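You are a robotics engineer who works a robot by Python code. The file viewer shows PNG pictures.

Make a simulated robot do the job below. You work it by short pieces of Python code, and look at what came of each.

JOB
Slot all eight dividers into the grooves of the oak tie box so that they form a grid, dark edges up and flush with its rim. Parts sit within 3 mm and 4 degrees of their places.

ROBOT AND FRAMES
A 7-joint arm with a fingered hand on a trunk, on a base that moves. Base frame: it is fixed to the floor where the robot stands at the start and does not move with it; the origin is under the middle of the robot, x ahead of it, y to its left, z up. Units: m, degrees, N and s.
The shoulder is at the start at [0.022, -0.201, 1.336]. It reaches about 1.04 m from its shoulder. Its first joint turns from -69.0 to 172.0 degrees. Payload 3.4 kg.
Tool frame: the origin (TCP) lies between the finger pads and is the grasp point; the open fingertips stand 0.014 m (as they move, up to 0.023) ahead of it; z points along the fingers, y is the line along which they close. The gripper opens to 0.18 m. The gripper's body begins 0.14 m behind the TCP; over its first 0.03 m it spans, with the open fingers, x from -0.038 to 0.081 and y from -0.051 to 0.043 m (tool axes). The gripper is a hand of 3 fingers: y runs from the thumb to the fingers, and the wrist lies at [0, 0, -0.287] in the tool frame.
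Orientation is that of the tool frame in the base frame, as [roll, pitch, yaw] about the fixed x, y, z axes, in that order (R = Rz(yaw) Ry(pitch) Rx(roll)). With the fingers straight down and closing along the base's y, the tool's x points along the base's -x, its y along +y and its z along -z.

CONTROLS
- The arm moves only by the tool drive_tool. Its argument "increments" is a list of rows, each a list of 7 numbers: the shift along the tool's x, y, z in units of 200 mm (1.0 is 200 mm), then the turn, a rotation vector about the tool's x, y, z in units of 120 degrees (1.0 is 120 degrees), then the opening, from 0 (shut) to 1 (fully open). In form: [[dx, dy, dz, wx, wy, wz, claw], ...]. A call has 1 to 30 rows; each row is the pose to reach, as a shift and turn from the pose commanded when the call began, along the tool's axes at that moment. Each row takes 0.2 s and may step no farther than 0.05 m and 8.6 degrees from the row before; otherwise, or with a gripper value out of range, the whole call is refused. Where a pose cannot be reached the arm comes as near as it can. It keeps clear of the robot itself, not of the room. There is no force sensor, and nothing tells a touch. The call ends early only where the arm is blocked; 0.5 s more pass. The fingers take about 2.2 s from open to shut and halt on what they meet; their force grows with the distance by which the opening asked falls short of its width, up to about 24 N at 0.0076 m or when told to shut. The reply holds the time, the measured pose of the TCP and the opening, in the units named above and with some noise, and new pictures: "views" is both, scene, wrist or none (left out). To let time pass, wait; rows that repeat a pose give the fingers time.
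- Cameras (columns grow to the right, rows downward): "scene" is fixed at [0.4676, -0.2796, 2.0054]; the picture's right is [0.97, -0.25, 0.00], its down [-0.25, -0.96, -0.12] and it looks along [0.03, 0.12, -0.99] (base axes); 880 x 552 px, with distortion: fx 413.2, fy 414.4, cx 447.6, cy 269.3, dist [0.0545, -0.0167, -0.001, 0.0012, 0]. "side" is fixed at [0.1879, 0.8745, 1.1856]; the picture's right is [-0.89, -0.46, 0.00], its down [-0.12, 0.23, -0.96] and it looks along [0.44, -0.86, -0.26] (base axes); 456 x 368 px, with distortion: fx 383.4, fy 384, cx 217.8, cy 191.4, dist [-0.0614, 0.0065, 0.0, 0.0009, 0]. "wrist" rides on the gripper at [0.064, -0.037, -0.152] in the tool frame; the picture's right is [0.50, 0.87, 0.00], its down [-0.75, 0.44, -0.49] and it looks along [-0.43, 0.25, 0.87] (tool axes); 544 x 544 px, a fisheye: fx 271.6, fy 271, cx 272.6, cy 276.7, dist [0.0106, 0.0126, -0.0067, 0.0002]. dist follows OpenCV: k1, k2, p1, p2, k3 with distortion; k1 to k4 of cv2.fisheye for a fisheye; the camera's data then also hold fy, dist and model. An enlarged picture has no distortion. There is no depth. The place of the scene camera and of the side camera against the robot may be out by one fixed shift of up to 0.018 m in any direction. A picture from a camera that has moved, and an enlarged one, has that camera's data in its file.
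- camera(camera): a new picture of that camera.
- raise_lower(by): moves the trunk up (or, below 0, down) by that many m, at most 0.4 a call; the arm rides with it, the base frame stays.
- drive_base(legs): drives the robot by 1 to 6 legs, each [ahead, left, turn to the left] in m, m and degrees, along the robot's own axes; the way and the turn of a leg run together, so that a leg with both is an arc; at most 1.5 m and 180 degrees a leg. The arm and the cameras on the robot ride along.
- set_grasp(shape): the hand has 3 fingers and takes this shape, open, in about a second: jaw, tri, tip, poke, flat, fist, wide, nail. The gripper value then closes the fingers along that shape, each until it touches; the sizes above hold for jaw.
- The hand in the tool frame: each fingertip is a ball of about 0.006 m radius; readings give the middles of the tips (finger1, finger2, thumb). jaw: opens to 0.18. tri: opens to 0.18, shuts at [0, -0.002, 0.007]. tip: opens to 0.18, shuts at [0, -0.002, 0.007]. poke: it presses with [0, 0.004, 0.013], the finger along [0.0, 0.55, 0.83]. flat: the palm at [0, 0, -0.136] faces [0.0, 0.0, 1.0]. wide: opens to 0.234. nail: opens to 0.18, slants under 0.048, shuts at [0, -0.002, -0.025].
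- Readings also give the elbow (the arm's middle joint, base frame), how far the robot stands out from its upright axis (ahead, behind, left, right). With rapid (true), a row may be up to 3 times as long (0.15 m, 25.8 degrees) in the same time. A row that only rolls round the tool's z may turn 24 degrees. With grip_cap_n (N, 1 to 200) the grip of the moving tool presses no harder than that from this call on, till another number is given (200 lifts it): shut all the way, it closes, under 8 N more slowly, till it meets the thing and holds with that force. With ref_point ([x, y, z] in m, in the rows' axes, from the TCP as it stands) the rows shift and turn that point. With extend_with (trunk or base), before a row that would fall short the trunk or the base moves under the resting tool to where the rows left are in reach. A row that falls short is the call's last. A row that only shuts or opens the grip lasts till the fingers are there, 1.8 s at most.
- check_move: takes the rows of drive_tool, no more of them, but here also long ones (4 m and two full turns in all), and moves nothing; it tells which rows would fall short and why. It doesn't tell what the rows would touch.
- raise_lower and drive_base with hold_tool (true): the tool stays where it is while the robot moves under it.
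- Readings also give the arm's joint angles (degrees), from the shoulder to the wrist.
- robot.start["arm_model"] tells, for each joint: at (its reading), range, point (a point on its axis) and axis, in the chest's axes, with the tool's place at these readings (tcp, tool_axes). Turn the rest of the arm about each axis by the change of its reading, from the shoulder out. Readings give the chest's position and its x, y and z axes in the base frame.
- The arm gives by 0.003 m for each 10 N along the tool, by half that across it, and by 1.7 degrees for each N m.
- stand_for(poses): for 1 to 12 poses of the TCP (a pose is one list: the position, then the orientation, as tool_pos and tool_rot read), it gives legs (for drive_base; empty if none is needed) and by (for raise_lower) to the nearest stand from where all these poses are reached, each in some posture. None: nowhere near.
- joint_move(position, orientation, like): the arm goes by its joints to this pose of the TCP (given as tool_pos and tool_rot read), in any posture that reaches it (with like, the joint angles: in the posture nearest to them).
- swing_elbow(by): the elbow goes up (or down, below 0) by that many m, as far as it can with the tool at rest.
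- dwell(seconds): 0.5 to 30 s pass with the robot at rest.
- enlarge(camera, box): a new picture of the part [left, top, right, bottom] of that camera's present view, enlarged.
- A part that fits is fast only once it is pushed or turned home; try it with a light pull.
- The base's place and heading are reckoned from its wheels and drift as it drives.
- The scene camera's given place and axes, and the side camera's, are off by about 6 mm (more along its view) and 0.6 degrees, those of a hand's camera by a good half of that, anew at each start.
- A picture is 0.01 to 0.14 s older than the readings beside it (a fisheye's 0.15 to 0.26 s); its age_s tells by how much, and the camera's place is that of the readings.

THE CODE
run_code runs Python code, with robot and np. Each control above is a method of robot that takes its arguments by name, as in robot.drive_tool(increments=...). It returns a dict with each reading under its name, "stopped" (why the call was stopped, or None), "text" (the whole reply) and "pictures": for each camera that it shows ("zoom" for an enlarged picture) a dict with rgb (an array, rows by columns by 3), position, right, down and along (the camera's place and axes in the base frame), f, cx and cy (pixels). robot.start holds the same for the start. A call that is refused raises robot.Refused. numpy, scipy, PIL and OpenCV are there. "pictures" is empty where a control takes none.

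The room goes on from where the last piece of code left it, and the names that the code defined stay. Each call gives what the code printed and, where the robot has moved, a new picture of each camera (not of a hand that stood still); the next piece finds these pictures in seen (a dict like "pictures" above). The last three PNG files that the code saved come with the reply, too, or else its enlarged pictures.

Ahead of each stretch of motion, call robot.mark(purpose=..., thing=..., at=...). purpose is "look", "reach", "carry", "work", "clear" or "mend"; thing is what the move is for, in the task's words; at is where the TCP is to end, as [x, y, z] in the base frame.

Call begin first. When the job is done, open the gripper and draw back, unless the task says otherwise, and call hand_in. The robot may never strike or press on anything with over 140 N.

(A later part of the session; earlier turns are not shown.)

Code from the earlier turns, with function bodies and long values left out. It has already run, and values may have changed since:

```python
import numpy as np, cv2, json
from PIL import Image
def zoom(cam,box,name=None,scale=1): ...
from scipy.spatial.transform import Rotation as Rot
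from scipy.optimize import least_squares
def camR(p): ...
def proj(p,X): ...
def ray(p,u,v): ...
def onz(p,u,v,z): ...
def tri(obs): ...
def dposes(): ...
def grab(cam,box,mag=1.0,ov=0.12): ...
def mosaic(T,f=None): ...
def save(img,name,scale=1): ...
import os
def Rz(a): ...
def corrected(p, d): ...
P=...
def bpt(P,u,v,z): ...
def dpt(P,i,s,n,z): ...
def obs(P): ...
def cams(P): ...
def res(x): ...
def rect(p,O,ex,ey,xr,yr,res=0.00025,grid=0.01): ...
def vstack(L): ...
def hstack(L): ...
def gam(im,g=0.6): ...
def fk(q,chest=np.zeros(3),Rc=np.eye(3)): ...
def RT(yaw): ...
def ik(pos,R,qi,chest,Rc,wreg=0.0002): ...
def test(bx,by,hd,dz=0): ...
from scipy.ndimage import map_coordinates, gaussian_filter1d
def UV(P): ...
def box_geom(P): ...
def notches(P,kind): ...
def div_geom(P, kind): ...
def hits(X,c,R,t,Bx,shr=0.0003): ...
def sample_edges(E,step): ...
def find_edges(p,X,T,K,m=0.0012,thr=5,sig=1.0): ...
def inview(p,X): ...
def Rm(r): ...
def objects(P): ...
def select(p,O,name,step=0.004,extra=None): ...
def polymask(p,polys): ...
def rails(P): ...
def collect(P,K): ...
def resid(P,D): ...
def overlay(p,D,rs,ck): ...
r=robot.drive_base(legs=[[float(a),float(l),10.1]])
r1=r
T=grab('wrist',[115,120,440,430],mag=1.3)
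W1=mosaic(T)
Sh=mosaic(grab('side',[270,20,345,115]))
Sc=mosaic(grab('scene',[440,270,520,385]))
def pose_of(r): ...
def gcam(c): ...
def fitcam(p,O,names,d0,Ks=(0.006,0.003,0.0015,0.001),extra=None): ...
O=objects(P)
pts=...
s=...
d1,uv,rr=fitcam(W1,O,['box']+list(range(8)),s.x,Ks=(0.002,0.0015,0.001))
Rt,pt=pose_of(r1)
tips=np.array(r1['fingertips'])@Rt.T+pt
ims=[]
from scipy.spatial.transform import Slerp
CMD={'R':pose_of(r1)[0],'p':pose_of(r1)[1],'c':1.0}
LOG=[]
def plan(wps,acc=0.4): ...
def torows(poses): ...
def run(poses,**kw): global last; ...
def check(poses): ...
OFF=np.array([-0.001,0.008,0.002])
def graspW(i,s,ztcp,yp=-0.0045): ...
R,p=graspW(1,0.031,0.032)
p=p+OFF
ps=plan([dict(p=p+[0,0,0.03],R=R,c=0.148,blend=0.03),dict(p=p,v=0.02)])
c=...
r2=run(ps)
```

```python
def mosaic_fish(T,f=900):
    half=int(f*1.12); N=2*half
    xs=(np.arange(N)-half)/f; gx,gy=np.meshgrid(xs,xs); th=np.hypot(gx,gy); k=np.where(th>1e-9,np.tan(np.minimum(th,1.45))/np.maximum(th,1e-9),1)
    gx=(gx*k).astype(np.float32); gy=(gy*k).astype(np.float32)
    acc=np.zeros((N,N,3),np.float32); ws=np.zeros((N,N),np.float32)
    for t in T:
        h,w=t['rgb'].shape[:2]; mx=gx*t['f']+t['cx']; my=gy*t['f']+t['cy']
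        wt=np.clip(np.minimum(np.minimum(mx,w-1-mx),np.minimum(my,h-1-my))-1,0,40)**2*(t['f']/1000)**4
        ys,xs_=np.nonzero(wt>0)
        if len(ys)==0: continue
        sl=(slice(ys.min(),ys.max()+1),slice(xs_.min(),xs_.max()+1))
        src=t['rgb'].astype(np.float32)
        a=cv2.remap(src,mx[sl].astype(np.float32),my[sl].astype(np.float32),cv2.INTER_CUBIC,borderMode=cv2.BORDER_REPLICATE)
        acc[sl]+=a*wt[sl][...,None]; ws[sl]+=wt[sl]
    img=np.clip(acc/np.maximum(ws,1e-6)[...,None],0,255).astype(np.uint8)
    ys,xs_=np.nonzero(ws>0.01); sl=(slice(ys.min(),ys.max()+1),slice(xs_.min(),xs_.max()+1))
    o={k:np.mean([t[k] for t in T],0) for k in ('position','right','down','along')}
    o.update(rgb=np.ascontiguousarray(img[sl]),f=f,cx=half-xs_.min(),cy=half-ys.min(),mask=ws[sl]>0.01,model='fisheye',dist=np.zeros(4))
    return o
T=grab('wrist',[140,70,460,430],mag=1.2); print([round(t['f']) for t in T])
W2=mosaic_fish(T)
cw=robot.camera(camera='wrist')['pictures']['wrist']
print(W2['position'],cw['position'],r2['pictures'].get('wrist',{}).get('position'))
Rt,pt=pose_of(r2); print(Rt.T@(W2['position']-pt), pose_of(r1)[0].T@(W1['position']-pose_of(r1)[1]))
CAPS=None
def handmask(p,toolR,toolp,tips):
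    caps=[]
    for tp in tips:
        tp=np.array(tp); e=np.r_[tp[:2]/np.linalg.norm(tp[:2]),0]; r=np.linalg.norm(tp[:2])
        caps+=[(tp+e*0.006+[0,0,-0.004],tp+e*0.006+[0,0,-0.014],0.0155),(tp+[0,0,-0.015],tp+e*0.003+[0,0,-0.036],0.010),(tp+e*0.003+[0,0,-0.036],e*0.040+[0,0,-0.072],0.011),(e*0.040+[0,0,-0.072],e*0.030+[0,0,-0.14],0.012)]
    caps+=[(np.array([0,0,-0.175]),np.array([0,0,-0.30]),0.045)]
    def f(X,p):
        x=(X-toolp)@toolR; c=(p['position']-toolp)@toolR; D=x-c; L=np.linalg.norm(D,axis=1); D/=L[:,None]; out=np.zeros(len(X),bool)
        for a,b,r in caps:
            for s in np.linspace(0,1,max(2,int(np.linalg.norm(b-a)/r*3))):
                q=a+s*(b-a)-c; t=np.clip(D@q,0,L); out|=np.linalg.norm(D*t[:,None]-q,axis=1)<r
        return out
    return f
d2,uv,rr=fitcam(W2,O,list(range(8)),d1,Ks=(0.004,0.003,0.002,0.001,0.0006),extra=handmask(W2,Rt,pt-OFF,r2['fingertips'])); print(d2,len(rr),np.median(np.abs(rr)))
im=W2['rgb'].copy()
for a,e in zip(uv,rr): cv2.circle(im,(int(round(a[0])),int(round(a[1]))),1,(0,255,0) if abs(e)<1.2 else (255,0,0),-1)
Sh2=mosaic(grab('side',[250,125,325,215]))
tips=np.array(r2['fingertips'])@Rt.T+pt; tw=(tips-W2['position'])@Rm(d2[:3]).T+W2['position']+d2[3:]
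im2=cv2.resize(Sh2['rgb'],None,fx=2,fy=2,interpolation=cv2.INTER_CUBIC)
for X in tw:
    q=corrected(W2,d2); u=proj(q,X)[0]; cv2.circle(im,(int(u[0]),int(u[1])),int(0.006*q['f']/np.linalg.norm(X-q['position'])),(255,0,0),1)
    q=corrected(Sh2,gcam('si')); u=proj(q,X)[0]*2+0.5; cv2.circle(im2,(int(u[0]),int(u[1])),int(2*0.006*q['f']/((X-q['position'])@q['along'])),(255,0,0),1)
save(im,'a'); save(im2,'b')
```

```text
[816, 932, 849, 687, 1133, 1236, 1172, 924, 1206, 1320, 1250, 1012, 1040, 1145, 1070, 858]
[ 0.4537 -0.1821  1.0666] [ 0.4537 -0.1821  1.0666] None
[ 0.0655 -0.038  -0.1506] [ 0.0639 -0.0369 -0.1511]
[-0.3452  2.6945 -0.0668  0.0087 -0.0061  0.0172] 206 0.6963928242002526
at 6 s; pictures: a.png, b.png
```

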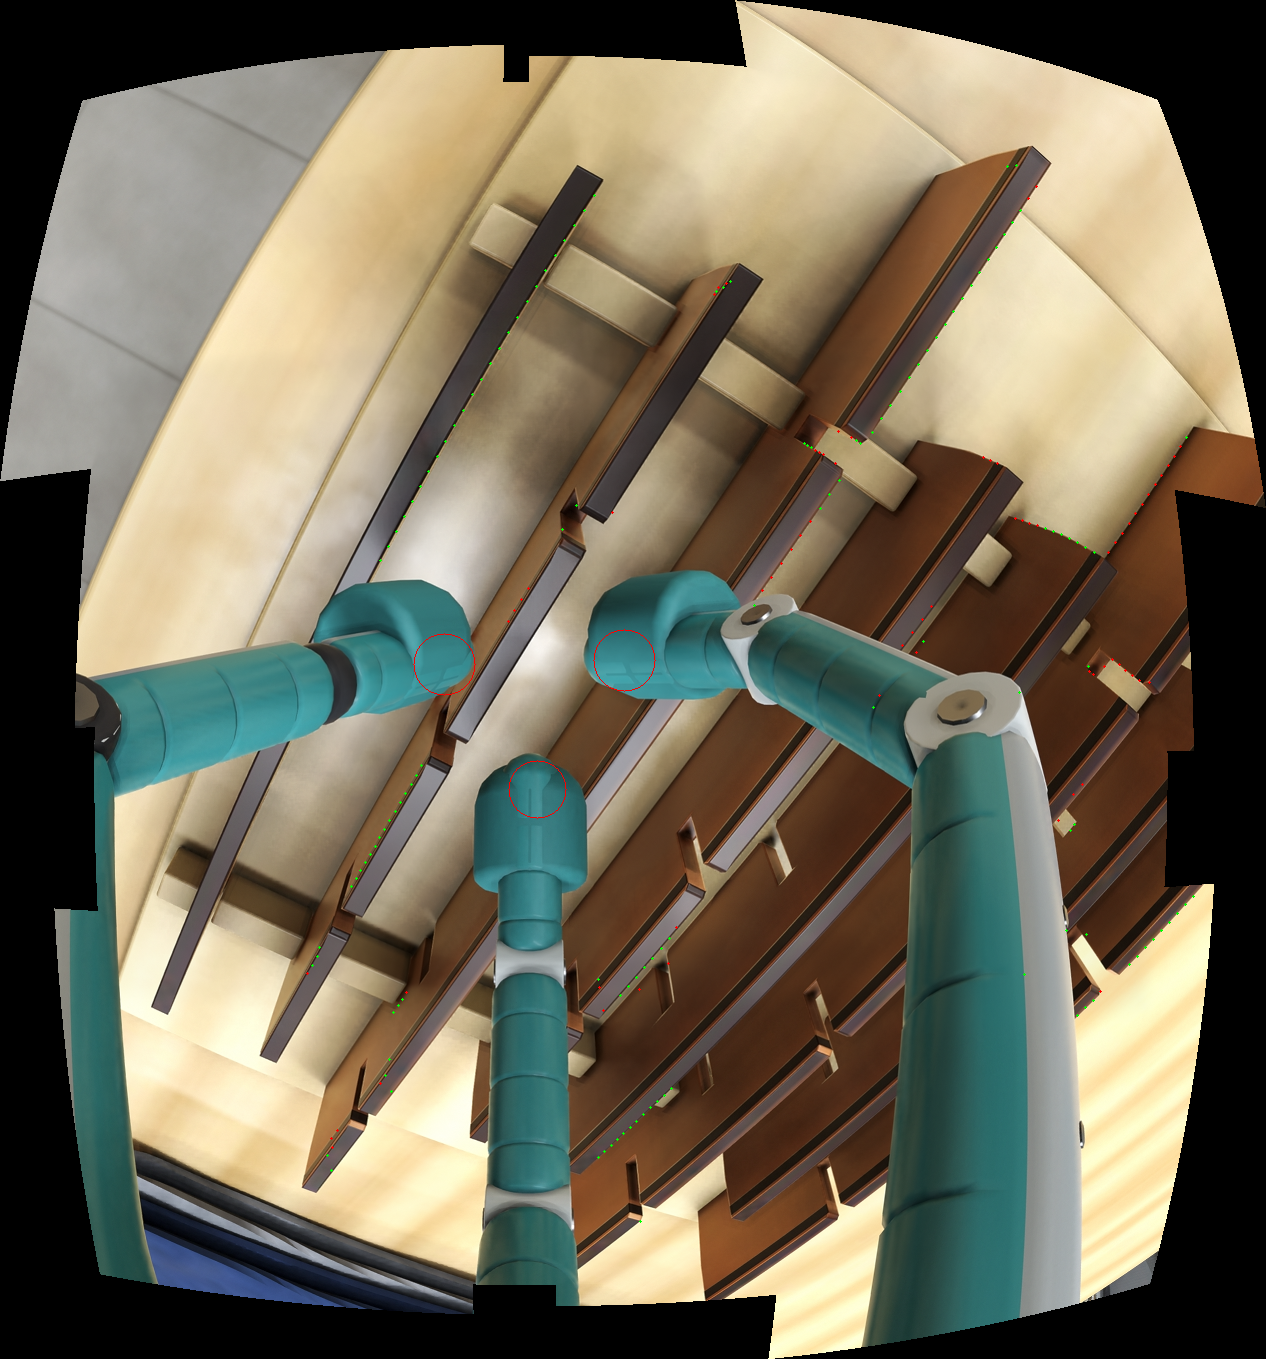

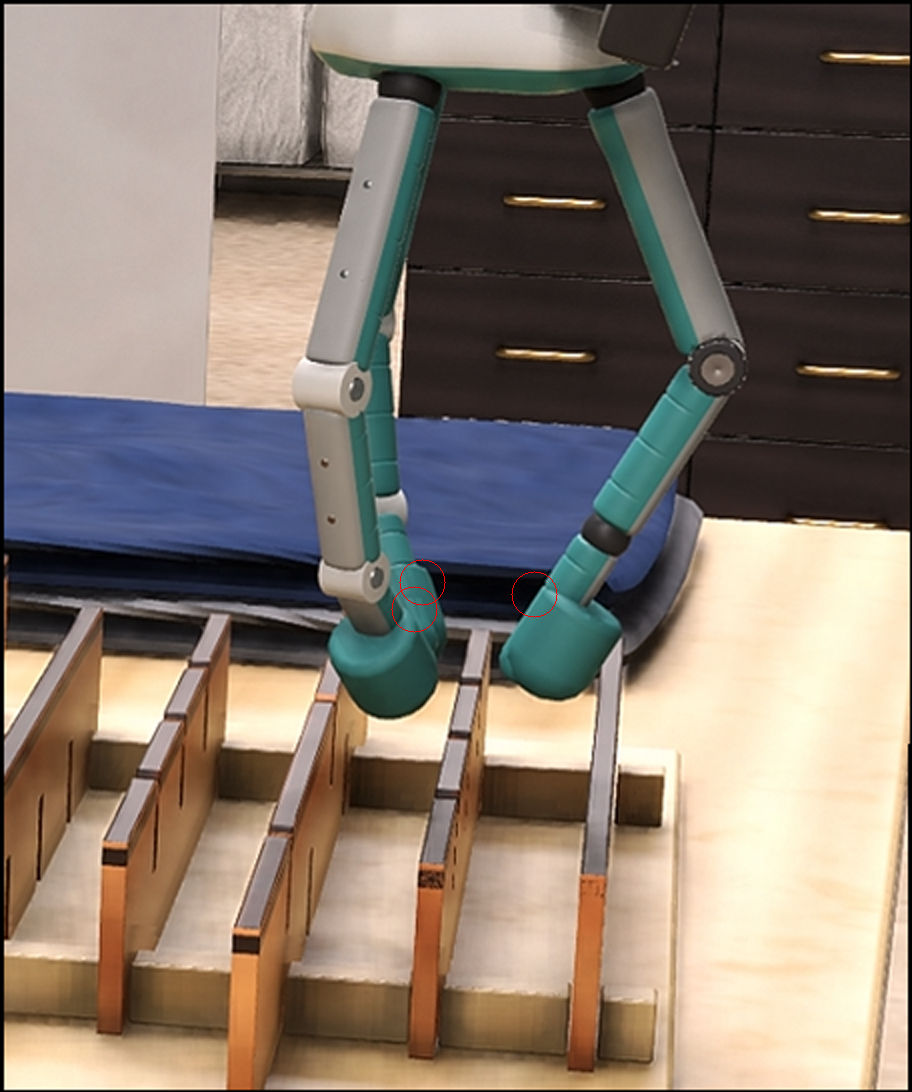

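```python
pts=[(dpt(P,0,1,1,0),(578,165)),(dpt(P,0,-1,-1,0),(167,1014)),(dpt(P,1,1,-1,0),(763,279)),(dpt(P,1,-1,-1,0),(276,1062)),(dpt(P,2,1,-1,0),(1051,163)),(dpt(P,2,-1,-1,0),(315,1192)),(dpt(P,3,1,-1,0),(1023,481)),(dpt(P,4,1,-1,0),(1115,571)),(dpt(P,2,0.985,1,-0.05),(934,175))]
s=least_squares(lambda d:np.r_[np.ravel([proj(corrected(W2,d),X)[0]-np.array(uv) for X,uv in pts]),d[:3]/0.5,d[3:]/0.01],np.zeros(6)); print(s.x,s.fun[:18])
def find_edges(p,X,T,K,m=0.0012,thr=5,sig=1.0):
    uv=proj(p,X); tg=proj(p,X+T*m)-uv; ln=np.linalg.norm(tg,axis=1); nr=np.stack([-tg[:,1],tg[:,0]],1)/ln[:,None]
    dist=np.linalg.norm(X-p['position'],axis=1)
    Kpx=np.clip(K*p['f']/dist,2.0,56); KK=int(np.ceil(Kpx.max()))+4
    ks=np.arange(-KK,KK+1); js=np.linspace(-1,1,7)
    G=uv[:,None,None,:]+ks[None,:,None,None]*nr[:,None,None,:]+js[None,None,:,None]*tg[:,None,None,:]
    Gx=G[...,0].reshape(len(X),-1).astype(np.float32); Gy=G[...,1].reshape(len(X),-1).astype(np.float32)
    pr=cv2.remap(p['rgb'],Gx,Gy,cv2.INTER_LINEAR).astype(np.float32).reshape(len(X),len(ks),7,3).mean(2)
    mk=cv2.remap(p['mask'].view(np.uint8),Gx,Gy,cv2.INTER_NEAREST).reshape(len(X),len(ks),7).min(2)
    ok=((mk>0)|(np.abs(ks)[None]>Kpx[:,None]+3)).all(1)
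    g=np.linalg.norm(gaussian_filter1d(pr,sig,axis=1,order=1),axis=2)
    pk=(g>=np.roll(g,1,1))&(g>=np.roll(g,-1,1))&(np.abs(ks)[None]<=np.minimum(Kpx[:,None],KK-3))
    sc=g*pk*np.exp(-0.5*(ks[None]/Kpx[:,None])**2); j=np.clip(sc.argmax(1),1,len(ks)-2); i=np.arange(len(X))
    a,b,c=g[i,j-1],g[i,j],g[i,j+1]; off=ks[j]+np.clip(0.5*(a-c)/np.minimum(a-2*b+c,-1e-6),-.5,.5)
    ok&=(sc.max(1)>0)&(b>thr)&(ln>1.0)
    return uv+off[:,None]*nr,nr,ok,b
hm=handmask(W2,Rt,pt-OFF,r2['fingertips'])
d2,uv,rr=fitcam(W2,O,list(range(8)),s.x,Ks=(0.0015,0.001,0.0006),extra=hm); print(d2,len(rr),np.median(np.abs(rr)))
im=W2['rgb'].copy()
for a,e in zip(uv,rr): cv2.circle(im,(int(round(a[0])),int(round(a[1]))),1,(0,255,0) if abs(e)<1.2 else (255,0,0),-1)
tw=(tips-W2['position'])@Rm(d2[:3]).T+W2['position']+d2[3:]; print(tw-tips)
im2=cv2.resize(Sh2['rgb'],None,fx=2,fy=2,interpolation=cv2.INTER_CUBIC)
for X in tw:
    q=corrected(W2,d2); u=proj(q,X)[0]; cv2.circle(im,(int(u[0]),int(u[1])),int(0.006*q['f']/np.linalg.norm(X-q['position'])),(255,0,0),1)
    q=corrected(Sh2,gcam('si')); u=proj(q,X)[0]*2+0.5; cv2.circle(im2,(int(u[0]),int(u[1])),int(2*0.006*q['f']/((X-q['position'])@q['along'])),(255,0,0),1)
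save(im,'a'); save(im2,'b')
```

```text
[ 0.0494 -0.17    0.292   0.0039 -0.0058  0.0007] [ 0.1654 -0.1141 -0.0053  0.3827 -0.0431 -0.2289 -0.6189  0.2563 -0.3989  0.3153  0.6172 -0.5391 -1.1676  0.0769  1.0169 -0.1543  0.587   0.0552]
[-0.1172 -0.1939  0.2175  0.004  -0.0051 -0.0005] 605 0.5016172668931327
[[ 0.0046 -0.0052 -0.0002]
 [ 0.0048 -0.0052 -0.0001]
 [ 0.0047 -0.0053 -0.0003]]
at 6 s; pictures: a.png, b.png
```

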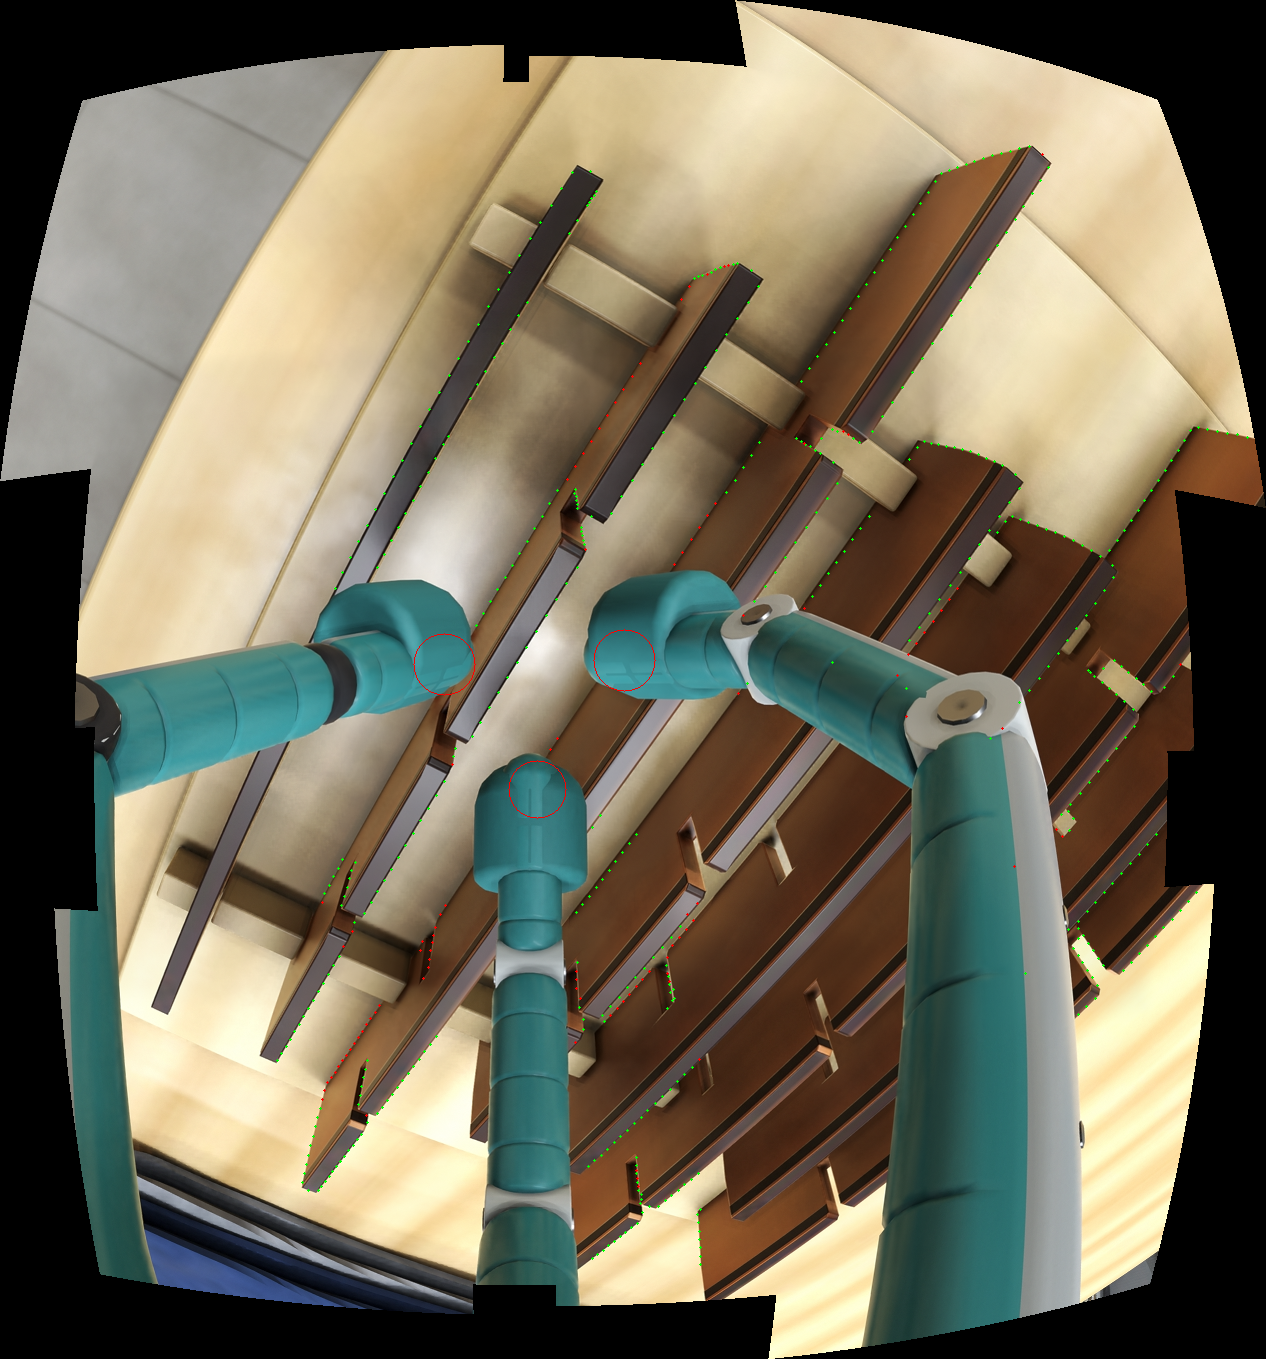

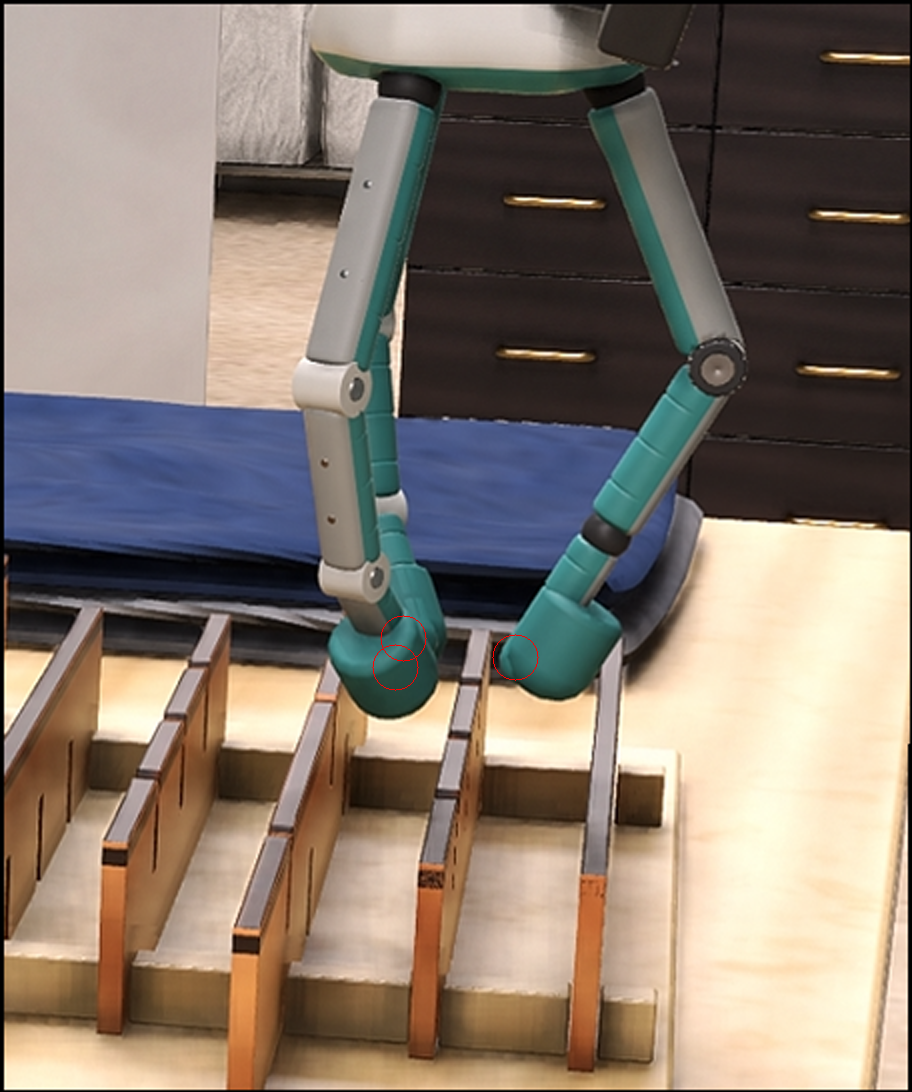

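```python
R,pW=graspW(1,0.031,-0.002,yp=-0.0053)
tcpW=np.array([0.5097,-0.2419,0.9147])
tgt=CMD['p']+(pW-tcpW); print(pW-tcpW,tgt)
ps=plan([dict(p=[tgt[0],tgt[1],CMD['p'][2]-0.012],c=0.122,v=0.012),dict(p=tgt,v=0.010)])
r3=run(ps)
Sh3=mosaic(grab('side',[250,140,325,215])); save(Sh3['rgb'],'a',2)
zoom('wrist',[200,180,350,330],'b',1.6)
```

```text
[ 0.0011 -0.002  -0.037 ] [ 0.5102 -0.238   0.8766]
t 7.9 rows 5 stopped None pos [0.5099, -0.2379, 0.8782] rot [180.0, 0.0, 104.2] gap 0.0215 
  meas-cmd mm [-0.3  0.1  1.6] deg [-0.    0.    0.19] q [42.2, 90.2, -68.9, 114.4, 77.8, -65.5, 23.0] 
  tips [[0.0143, 0.0092, 0.0066], [-0.015, 0.0087, 0.0074], [-0.0006, -0.017, 0.0066]]
at 8 s; pictures: scene, wrist, side, a.png, b.png
```

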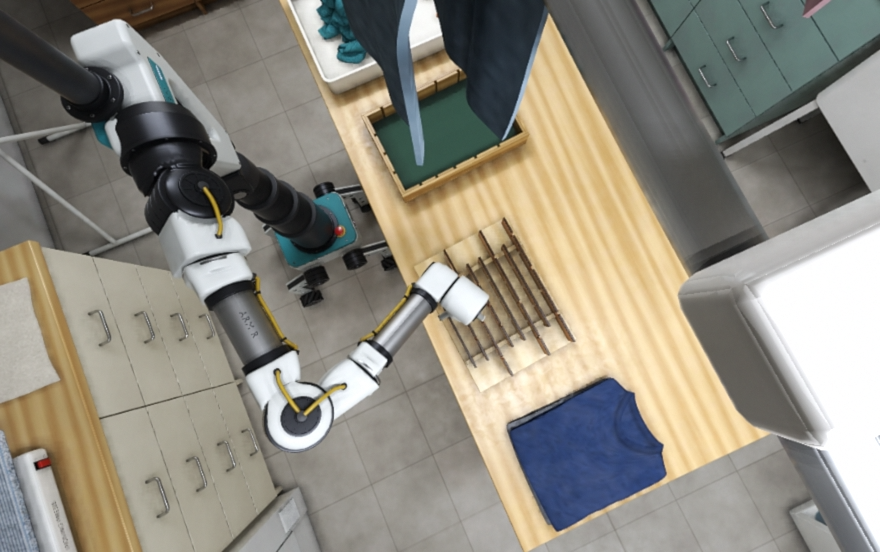

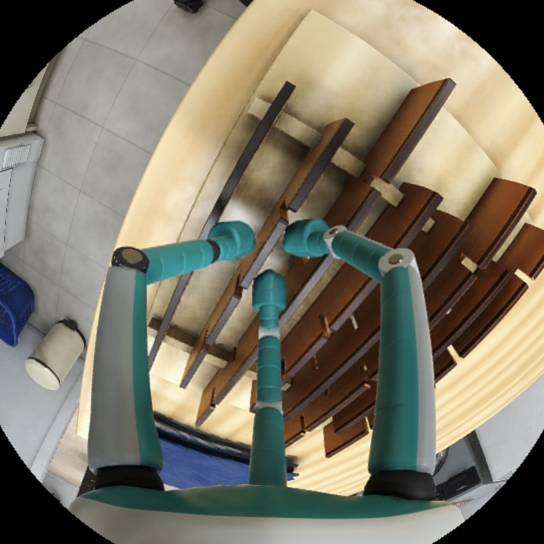

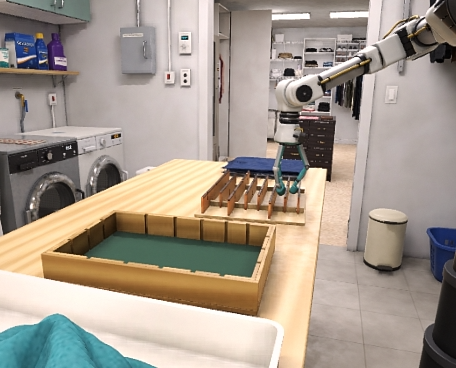

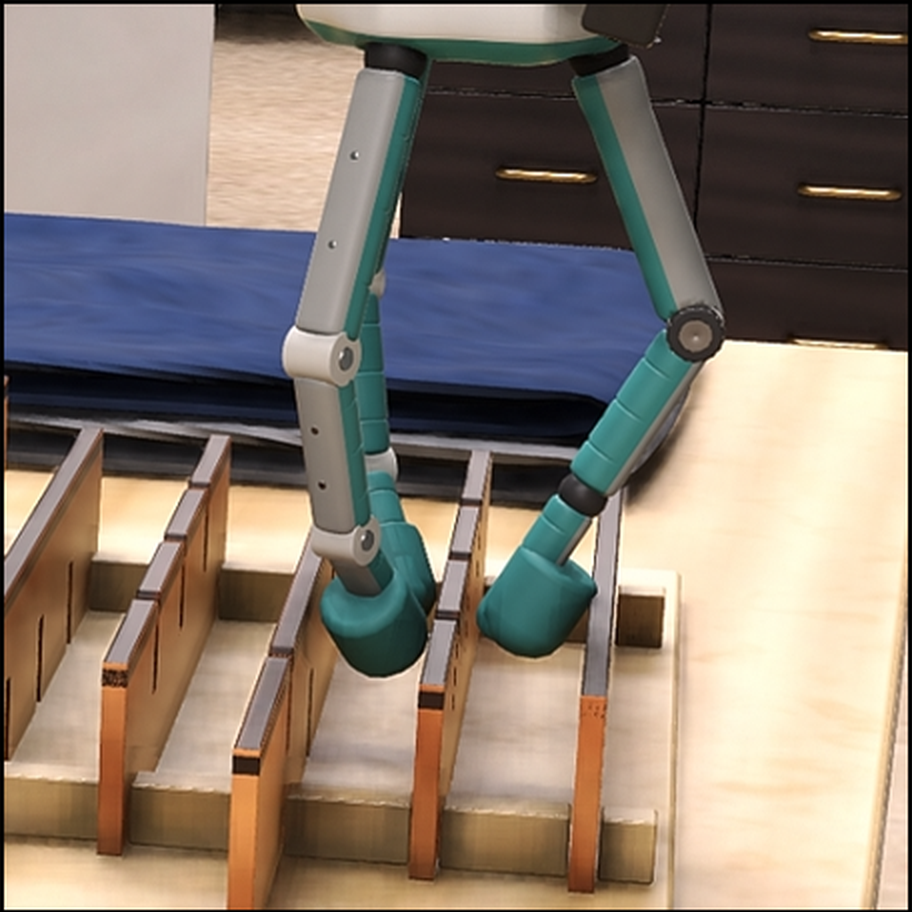

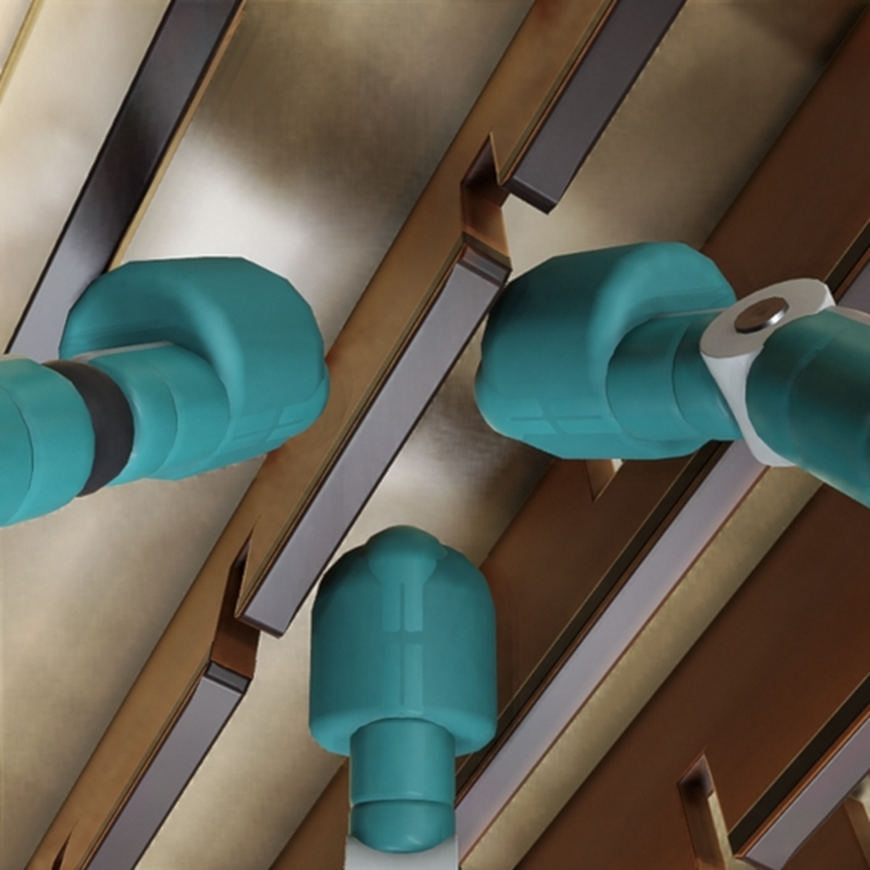

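```python
r4=run([(CMD['R'],CMD['p'],0.0)])
Sh3=mosaic(grab('side',[250,140,325,215])); save(Sh3['rgb'],'a',2)
zoom('wrist',[200,180,350,330],'b',1.6)
```

```text
t 9.1 rows 1 stopped None pos [0.5099, -0.238, 0.878] rot [180.0, 0.0, 104.2] gap 0.0061 
  meas-cmd mm [-0.3  0.   1.4] deg [-0.    0.    0.19] q [42.2, 90.3, -69.0, 114.4, 77.8, -65.5, 23.0] 
  tips [[0.0031, 0.0038, 0.0068], [-0.0032, 0.0035, 0.0059], [-0.0005, -0.0085, 0.0048]]
at 9 s; pictures: scene, wrist, side, a.png, b.png
```

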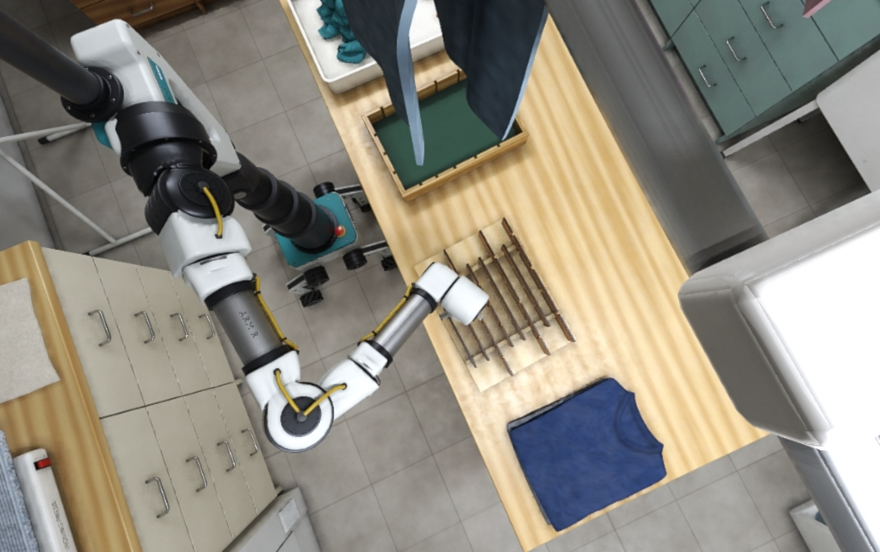

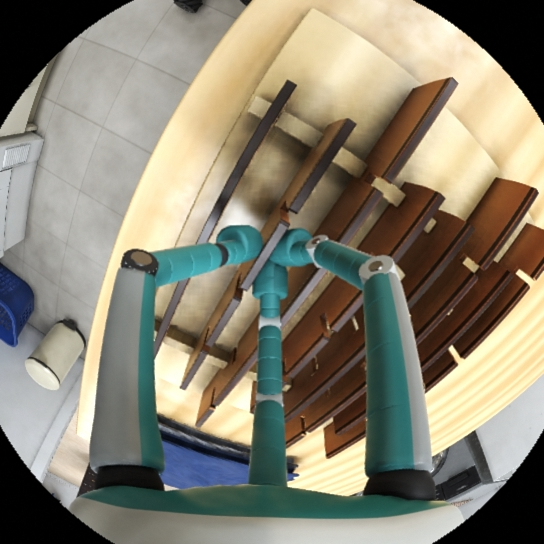

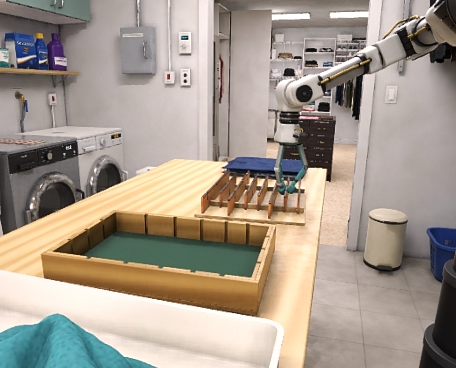

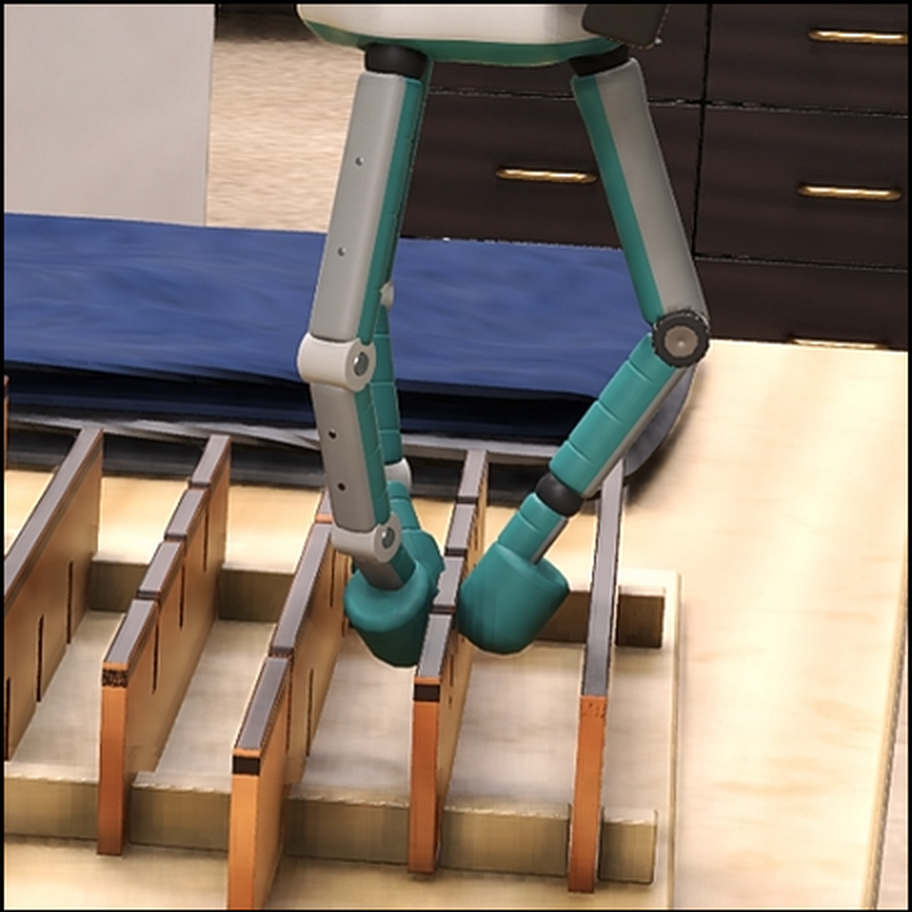

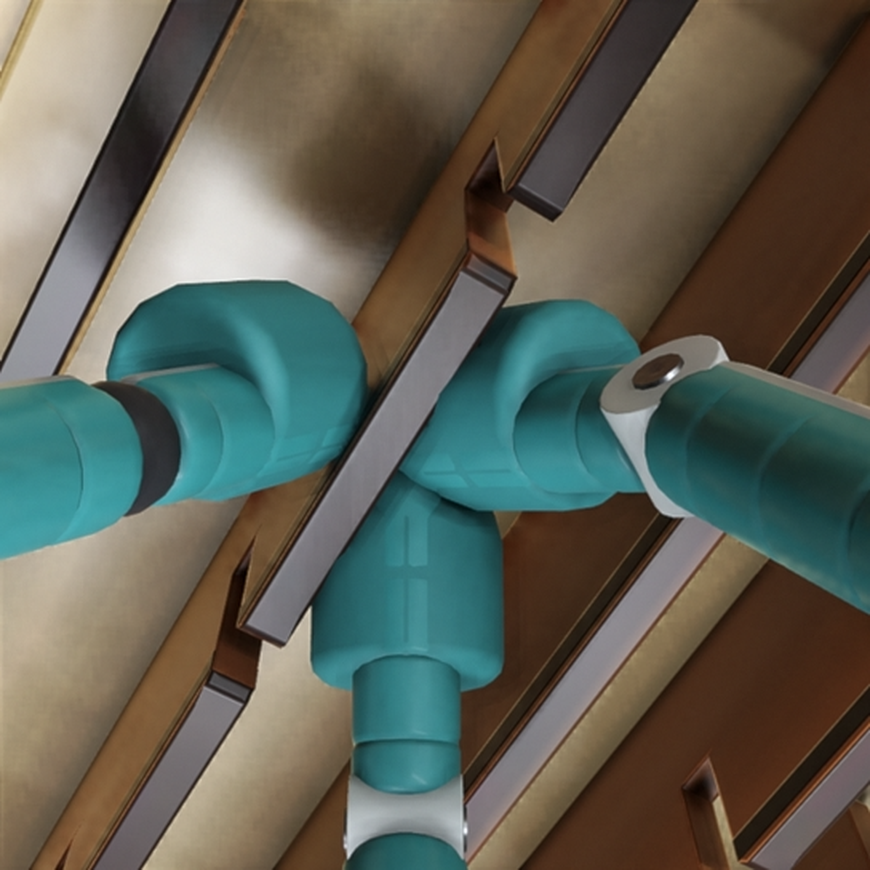

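```python
gp=bpt(P,P['u2'],0.031,0)+OFF
robot.mark(purpose='carry',thing='first short divider with top notches',at=[float(x) for x in gp])
ps=plan([dict(p=CMD['p']+[0,0,0.02],v=0.01),dict(p=CMD['p']+[0,0,0.075],v=0.02)])
r5=run(ps)
Sh3=mosaic(grab('side',[250,120,325,215])); save(Sh3['rgb'],'a',2)
W5=mosaic_fish(grab('wrist',[160,90,400,420],mag=1.2)); save(W5['rgb'],'b')
```

```text
t 11.0 rows 6 stopped None pos [0.5076, -0.239, 0.9535] rot [180.0, 0.0, 104.1] gap 0.0 
  meas-cmd mm [-2.6 -1.   1.9] deg [-0.    0.    0.09] q [46.1, 94.7, -63.1, 118.8, 84.0, -73.4, 21.9] 
  tips [[0.0043, 0.0016, 0.0082], [-0.0031, 0.0012, 0.0066], [0.0, -0.0033, 0.0062]]
at 11 s; pictures: scene, wrist, side, a.png, b.png
```

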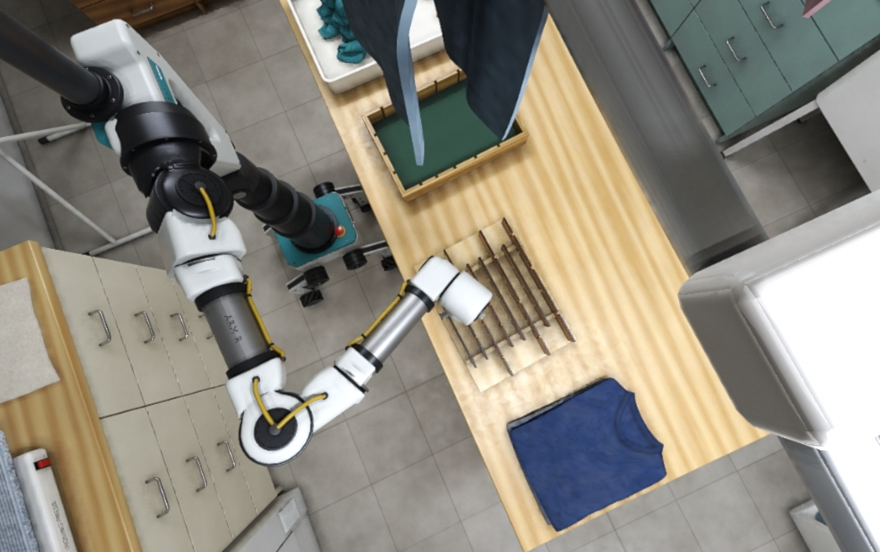

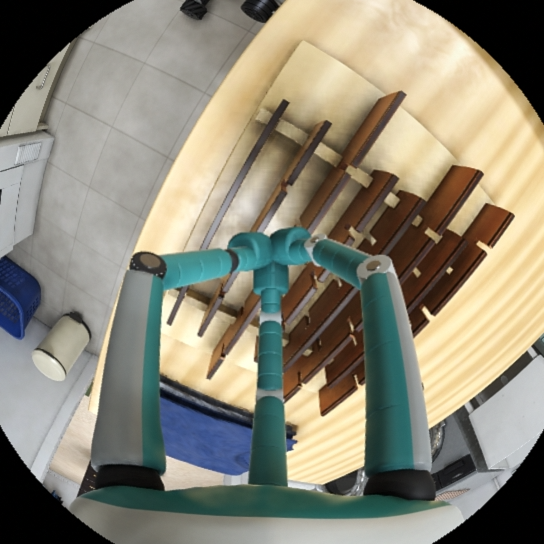

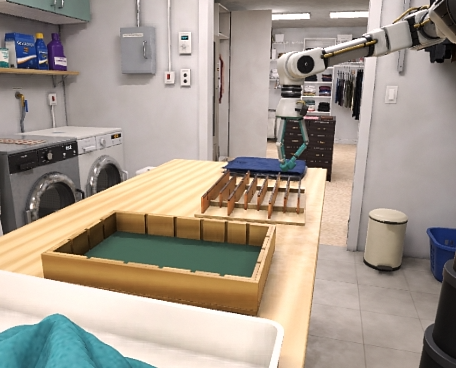

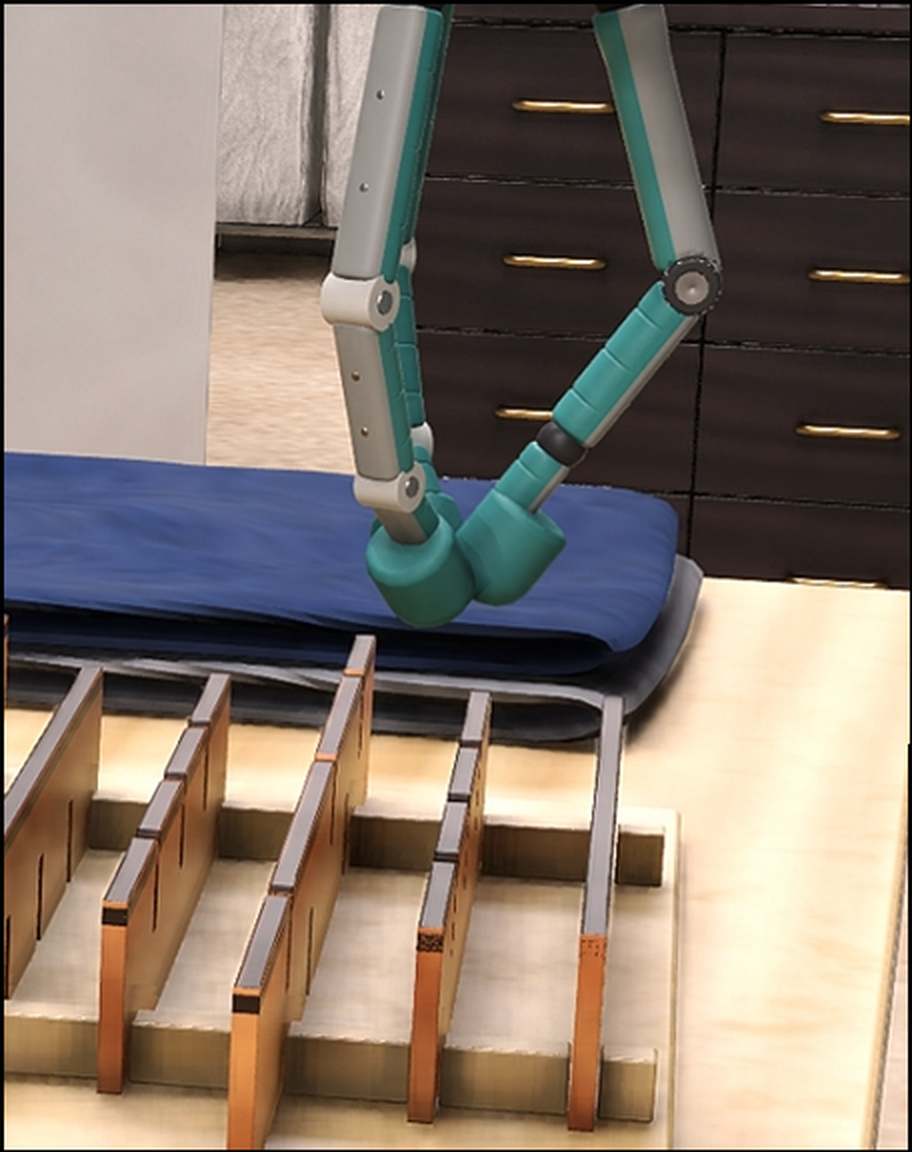

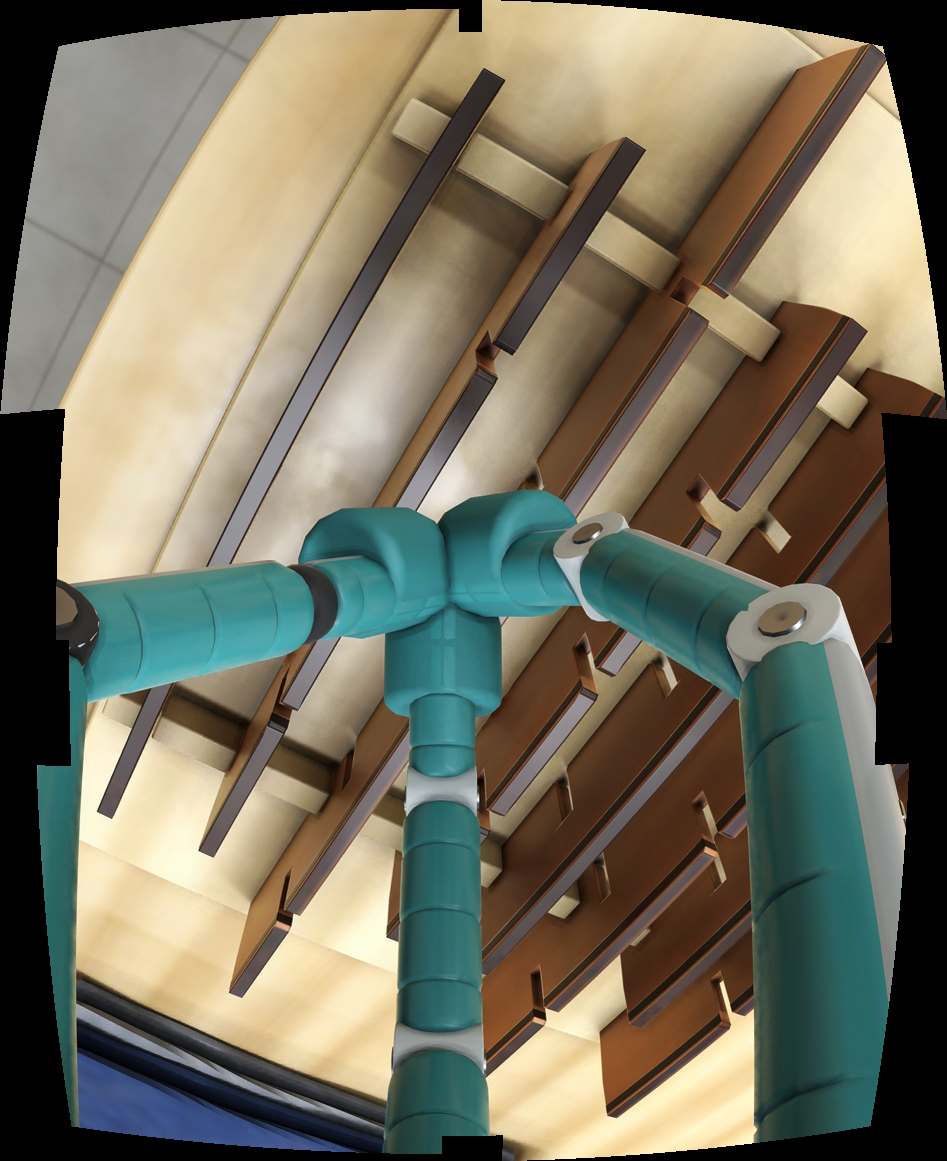

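```python
print(sorted(os.listdir('.'))[-12:], len(os.listdir('.')))
import glob
print([f for f in sorted(os.listdir('.')) if 'wrist' in f])
for c,l in LOG: print(l['time_s'],l['chest position'],l['chest axes'][2],l['robot x, y, heading'],l['trunk travel left (down, up)'])
print(r4['text']); print(r5['text'])
zoom('wrist',[245,110,335,200],'a',1.8)
```

```text
['.new', '.shown', 'M0.pkl', 'a.png', 'b.png', 'c.png', 'now.json', 'pics', 'printed.txt', 's_box.png', 's_rack.png', 'w_rack.png'] 14
[]
6.5 [0.0441, 0.2146, 1.3368] [0.008, -0.0049, 1.0] [0.0408, 0.2207, 10.1] [-0.442, 0.1]
7.9 [0.0443, 0.2145, 1.3368] [0.0081, -0.005, 1.0] [0.0408, 0.2207, 10.1] [-0.442, 0.1]
9.1 [0.0443, 0.2145, 1.3368] [0.0082, -0.005, 1.0] [0.0408, 0.2207, 10.1] [-0.442, 0.1]
11.0 [0.0442, 0.2145, 1.3368] [0.0081, -0.005, 1.0] [0.0408, 0.2207, 10.1] [-0.442, 0.1]
time_s: 9.1
tool_pos: [0.5099, -0.238, 0.878]
tool_rot: [180.0, 0.0, 104.2]
finger_gap: 0.0061
shape: jaw
fingertips: [[0.0031, 0.0038, 0.0068], [-0.0032, 0.0035, 0.0059], [-0.0005, -0.0085, 0.0048]]
joint angles: [42.2, 90.3, -69.0, 114.4, 77.8, -65.5, 23.0]
elbow: [0.1875, -0.3447, 1.3225]
joints allow a turn about the tool's z of: [150.0, -190.0]
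trunk travel left (down, up): [-0.442, 0.1]
robot x, y, heading: [0.0408, 0.2207, 10.1]
stands out: [0.43, 0.29, 0.258, 0.662]
chest position: [0.0443, 0.2145, 1.3368]
chest axes: [[0.9844, 0.176, -0.0072], [-0.1759, 0.9844, 0.0064], [0.0082, -0.005, 1.0]]
time_s: 11.0
tool_pos: [0.5076, -0.239, 0.9535]
tool_rot: [180.0, 0.0, 104.1]
finger_gap: 0.0
shape: jaw
fingertips: [[0.0043, 0.0016, 0.0082], [-0.0031, 0.0012, 0.0066], [0.0, -0.0033, 0.0062]]
joint angles: [46.1, 94.7, -63.1, 118.8, 84.0, -73.4, 21.9]
elbow: [0.1723, -0.3479, 1.3504]
joints allow a turn about the tool's z of: [150.0, -190.0]
trunk travel left (down, up): [-0.442, 0.1]
robot x, y, heading: [0.0408, 0.2207, 10.1]
stands out: [0.429, 0.29, 0.258, 0.665]
chest position: [0.0442, 0.2145, 1.3368]
chest axes: [[0.9844, 0.176, -0.0071], [-0.176, 0.9844, 0.0063], [0.0081, -0.005, 1.0]]
at 11 s; pictures: a.png
```

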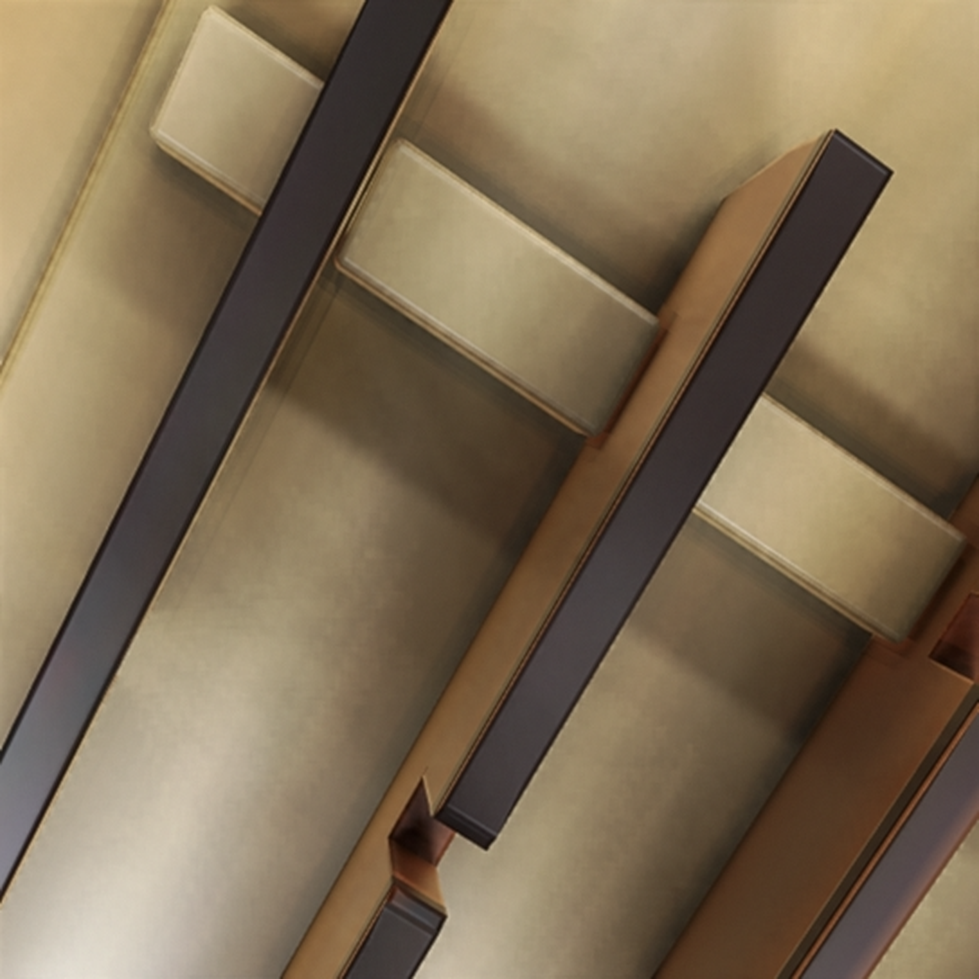

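```python
fs=[f for f in sorted(os.listdir('pics')) if 'wrist' in f]; print(fs)
im=Image.open('pics/'+fs[-1]); print(im.info)
```

```text
['000_wrist.json', '000_wrist.png', '001_wrist.json', '001_wrist.png', '015_wrist.json', '015_wrist.png', '048_wrist.json', '048_wrist.png', '061_wrist.json', '061_wrist.png', '068_wrist.json', '068_wrist.png', '085_wrist.json', '085_wrist.png', '092_wrist.json', '092_wrist.png', '097_wrist.json', '097_wrist.png', '113_wrist.json', '113_wrist.png']
{}
at 11 s; pictures: none, as the robot has not moved
```

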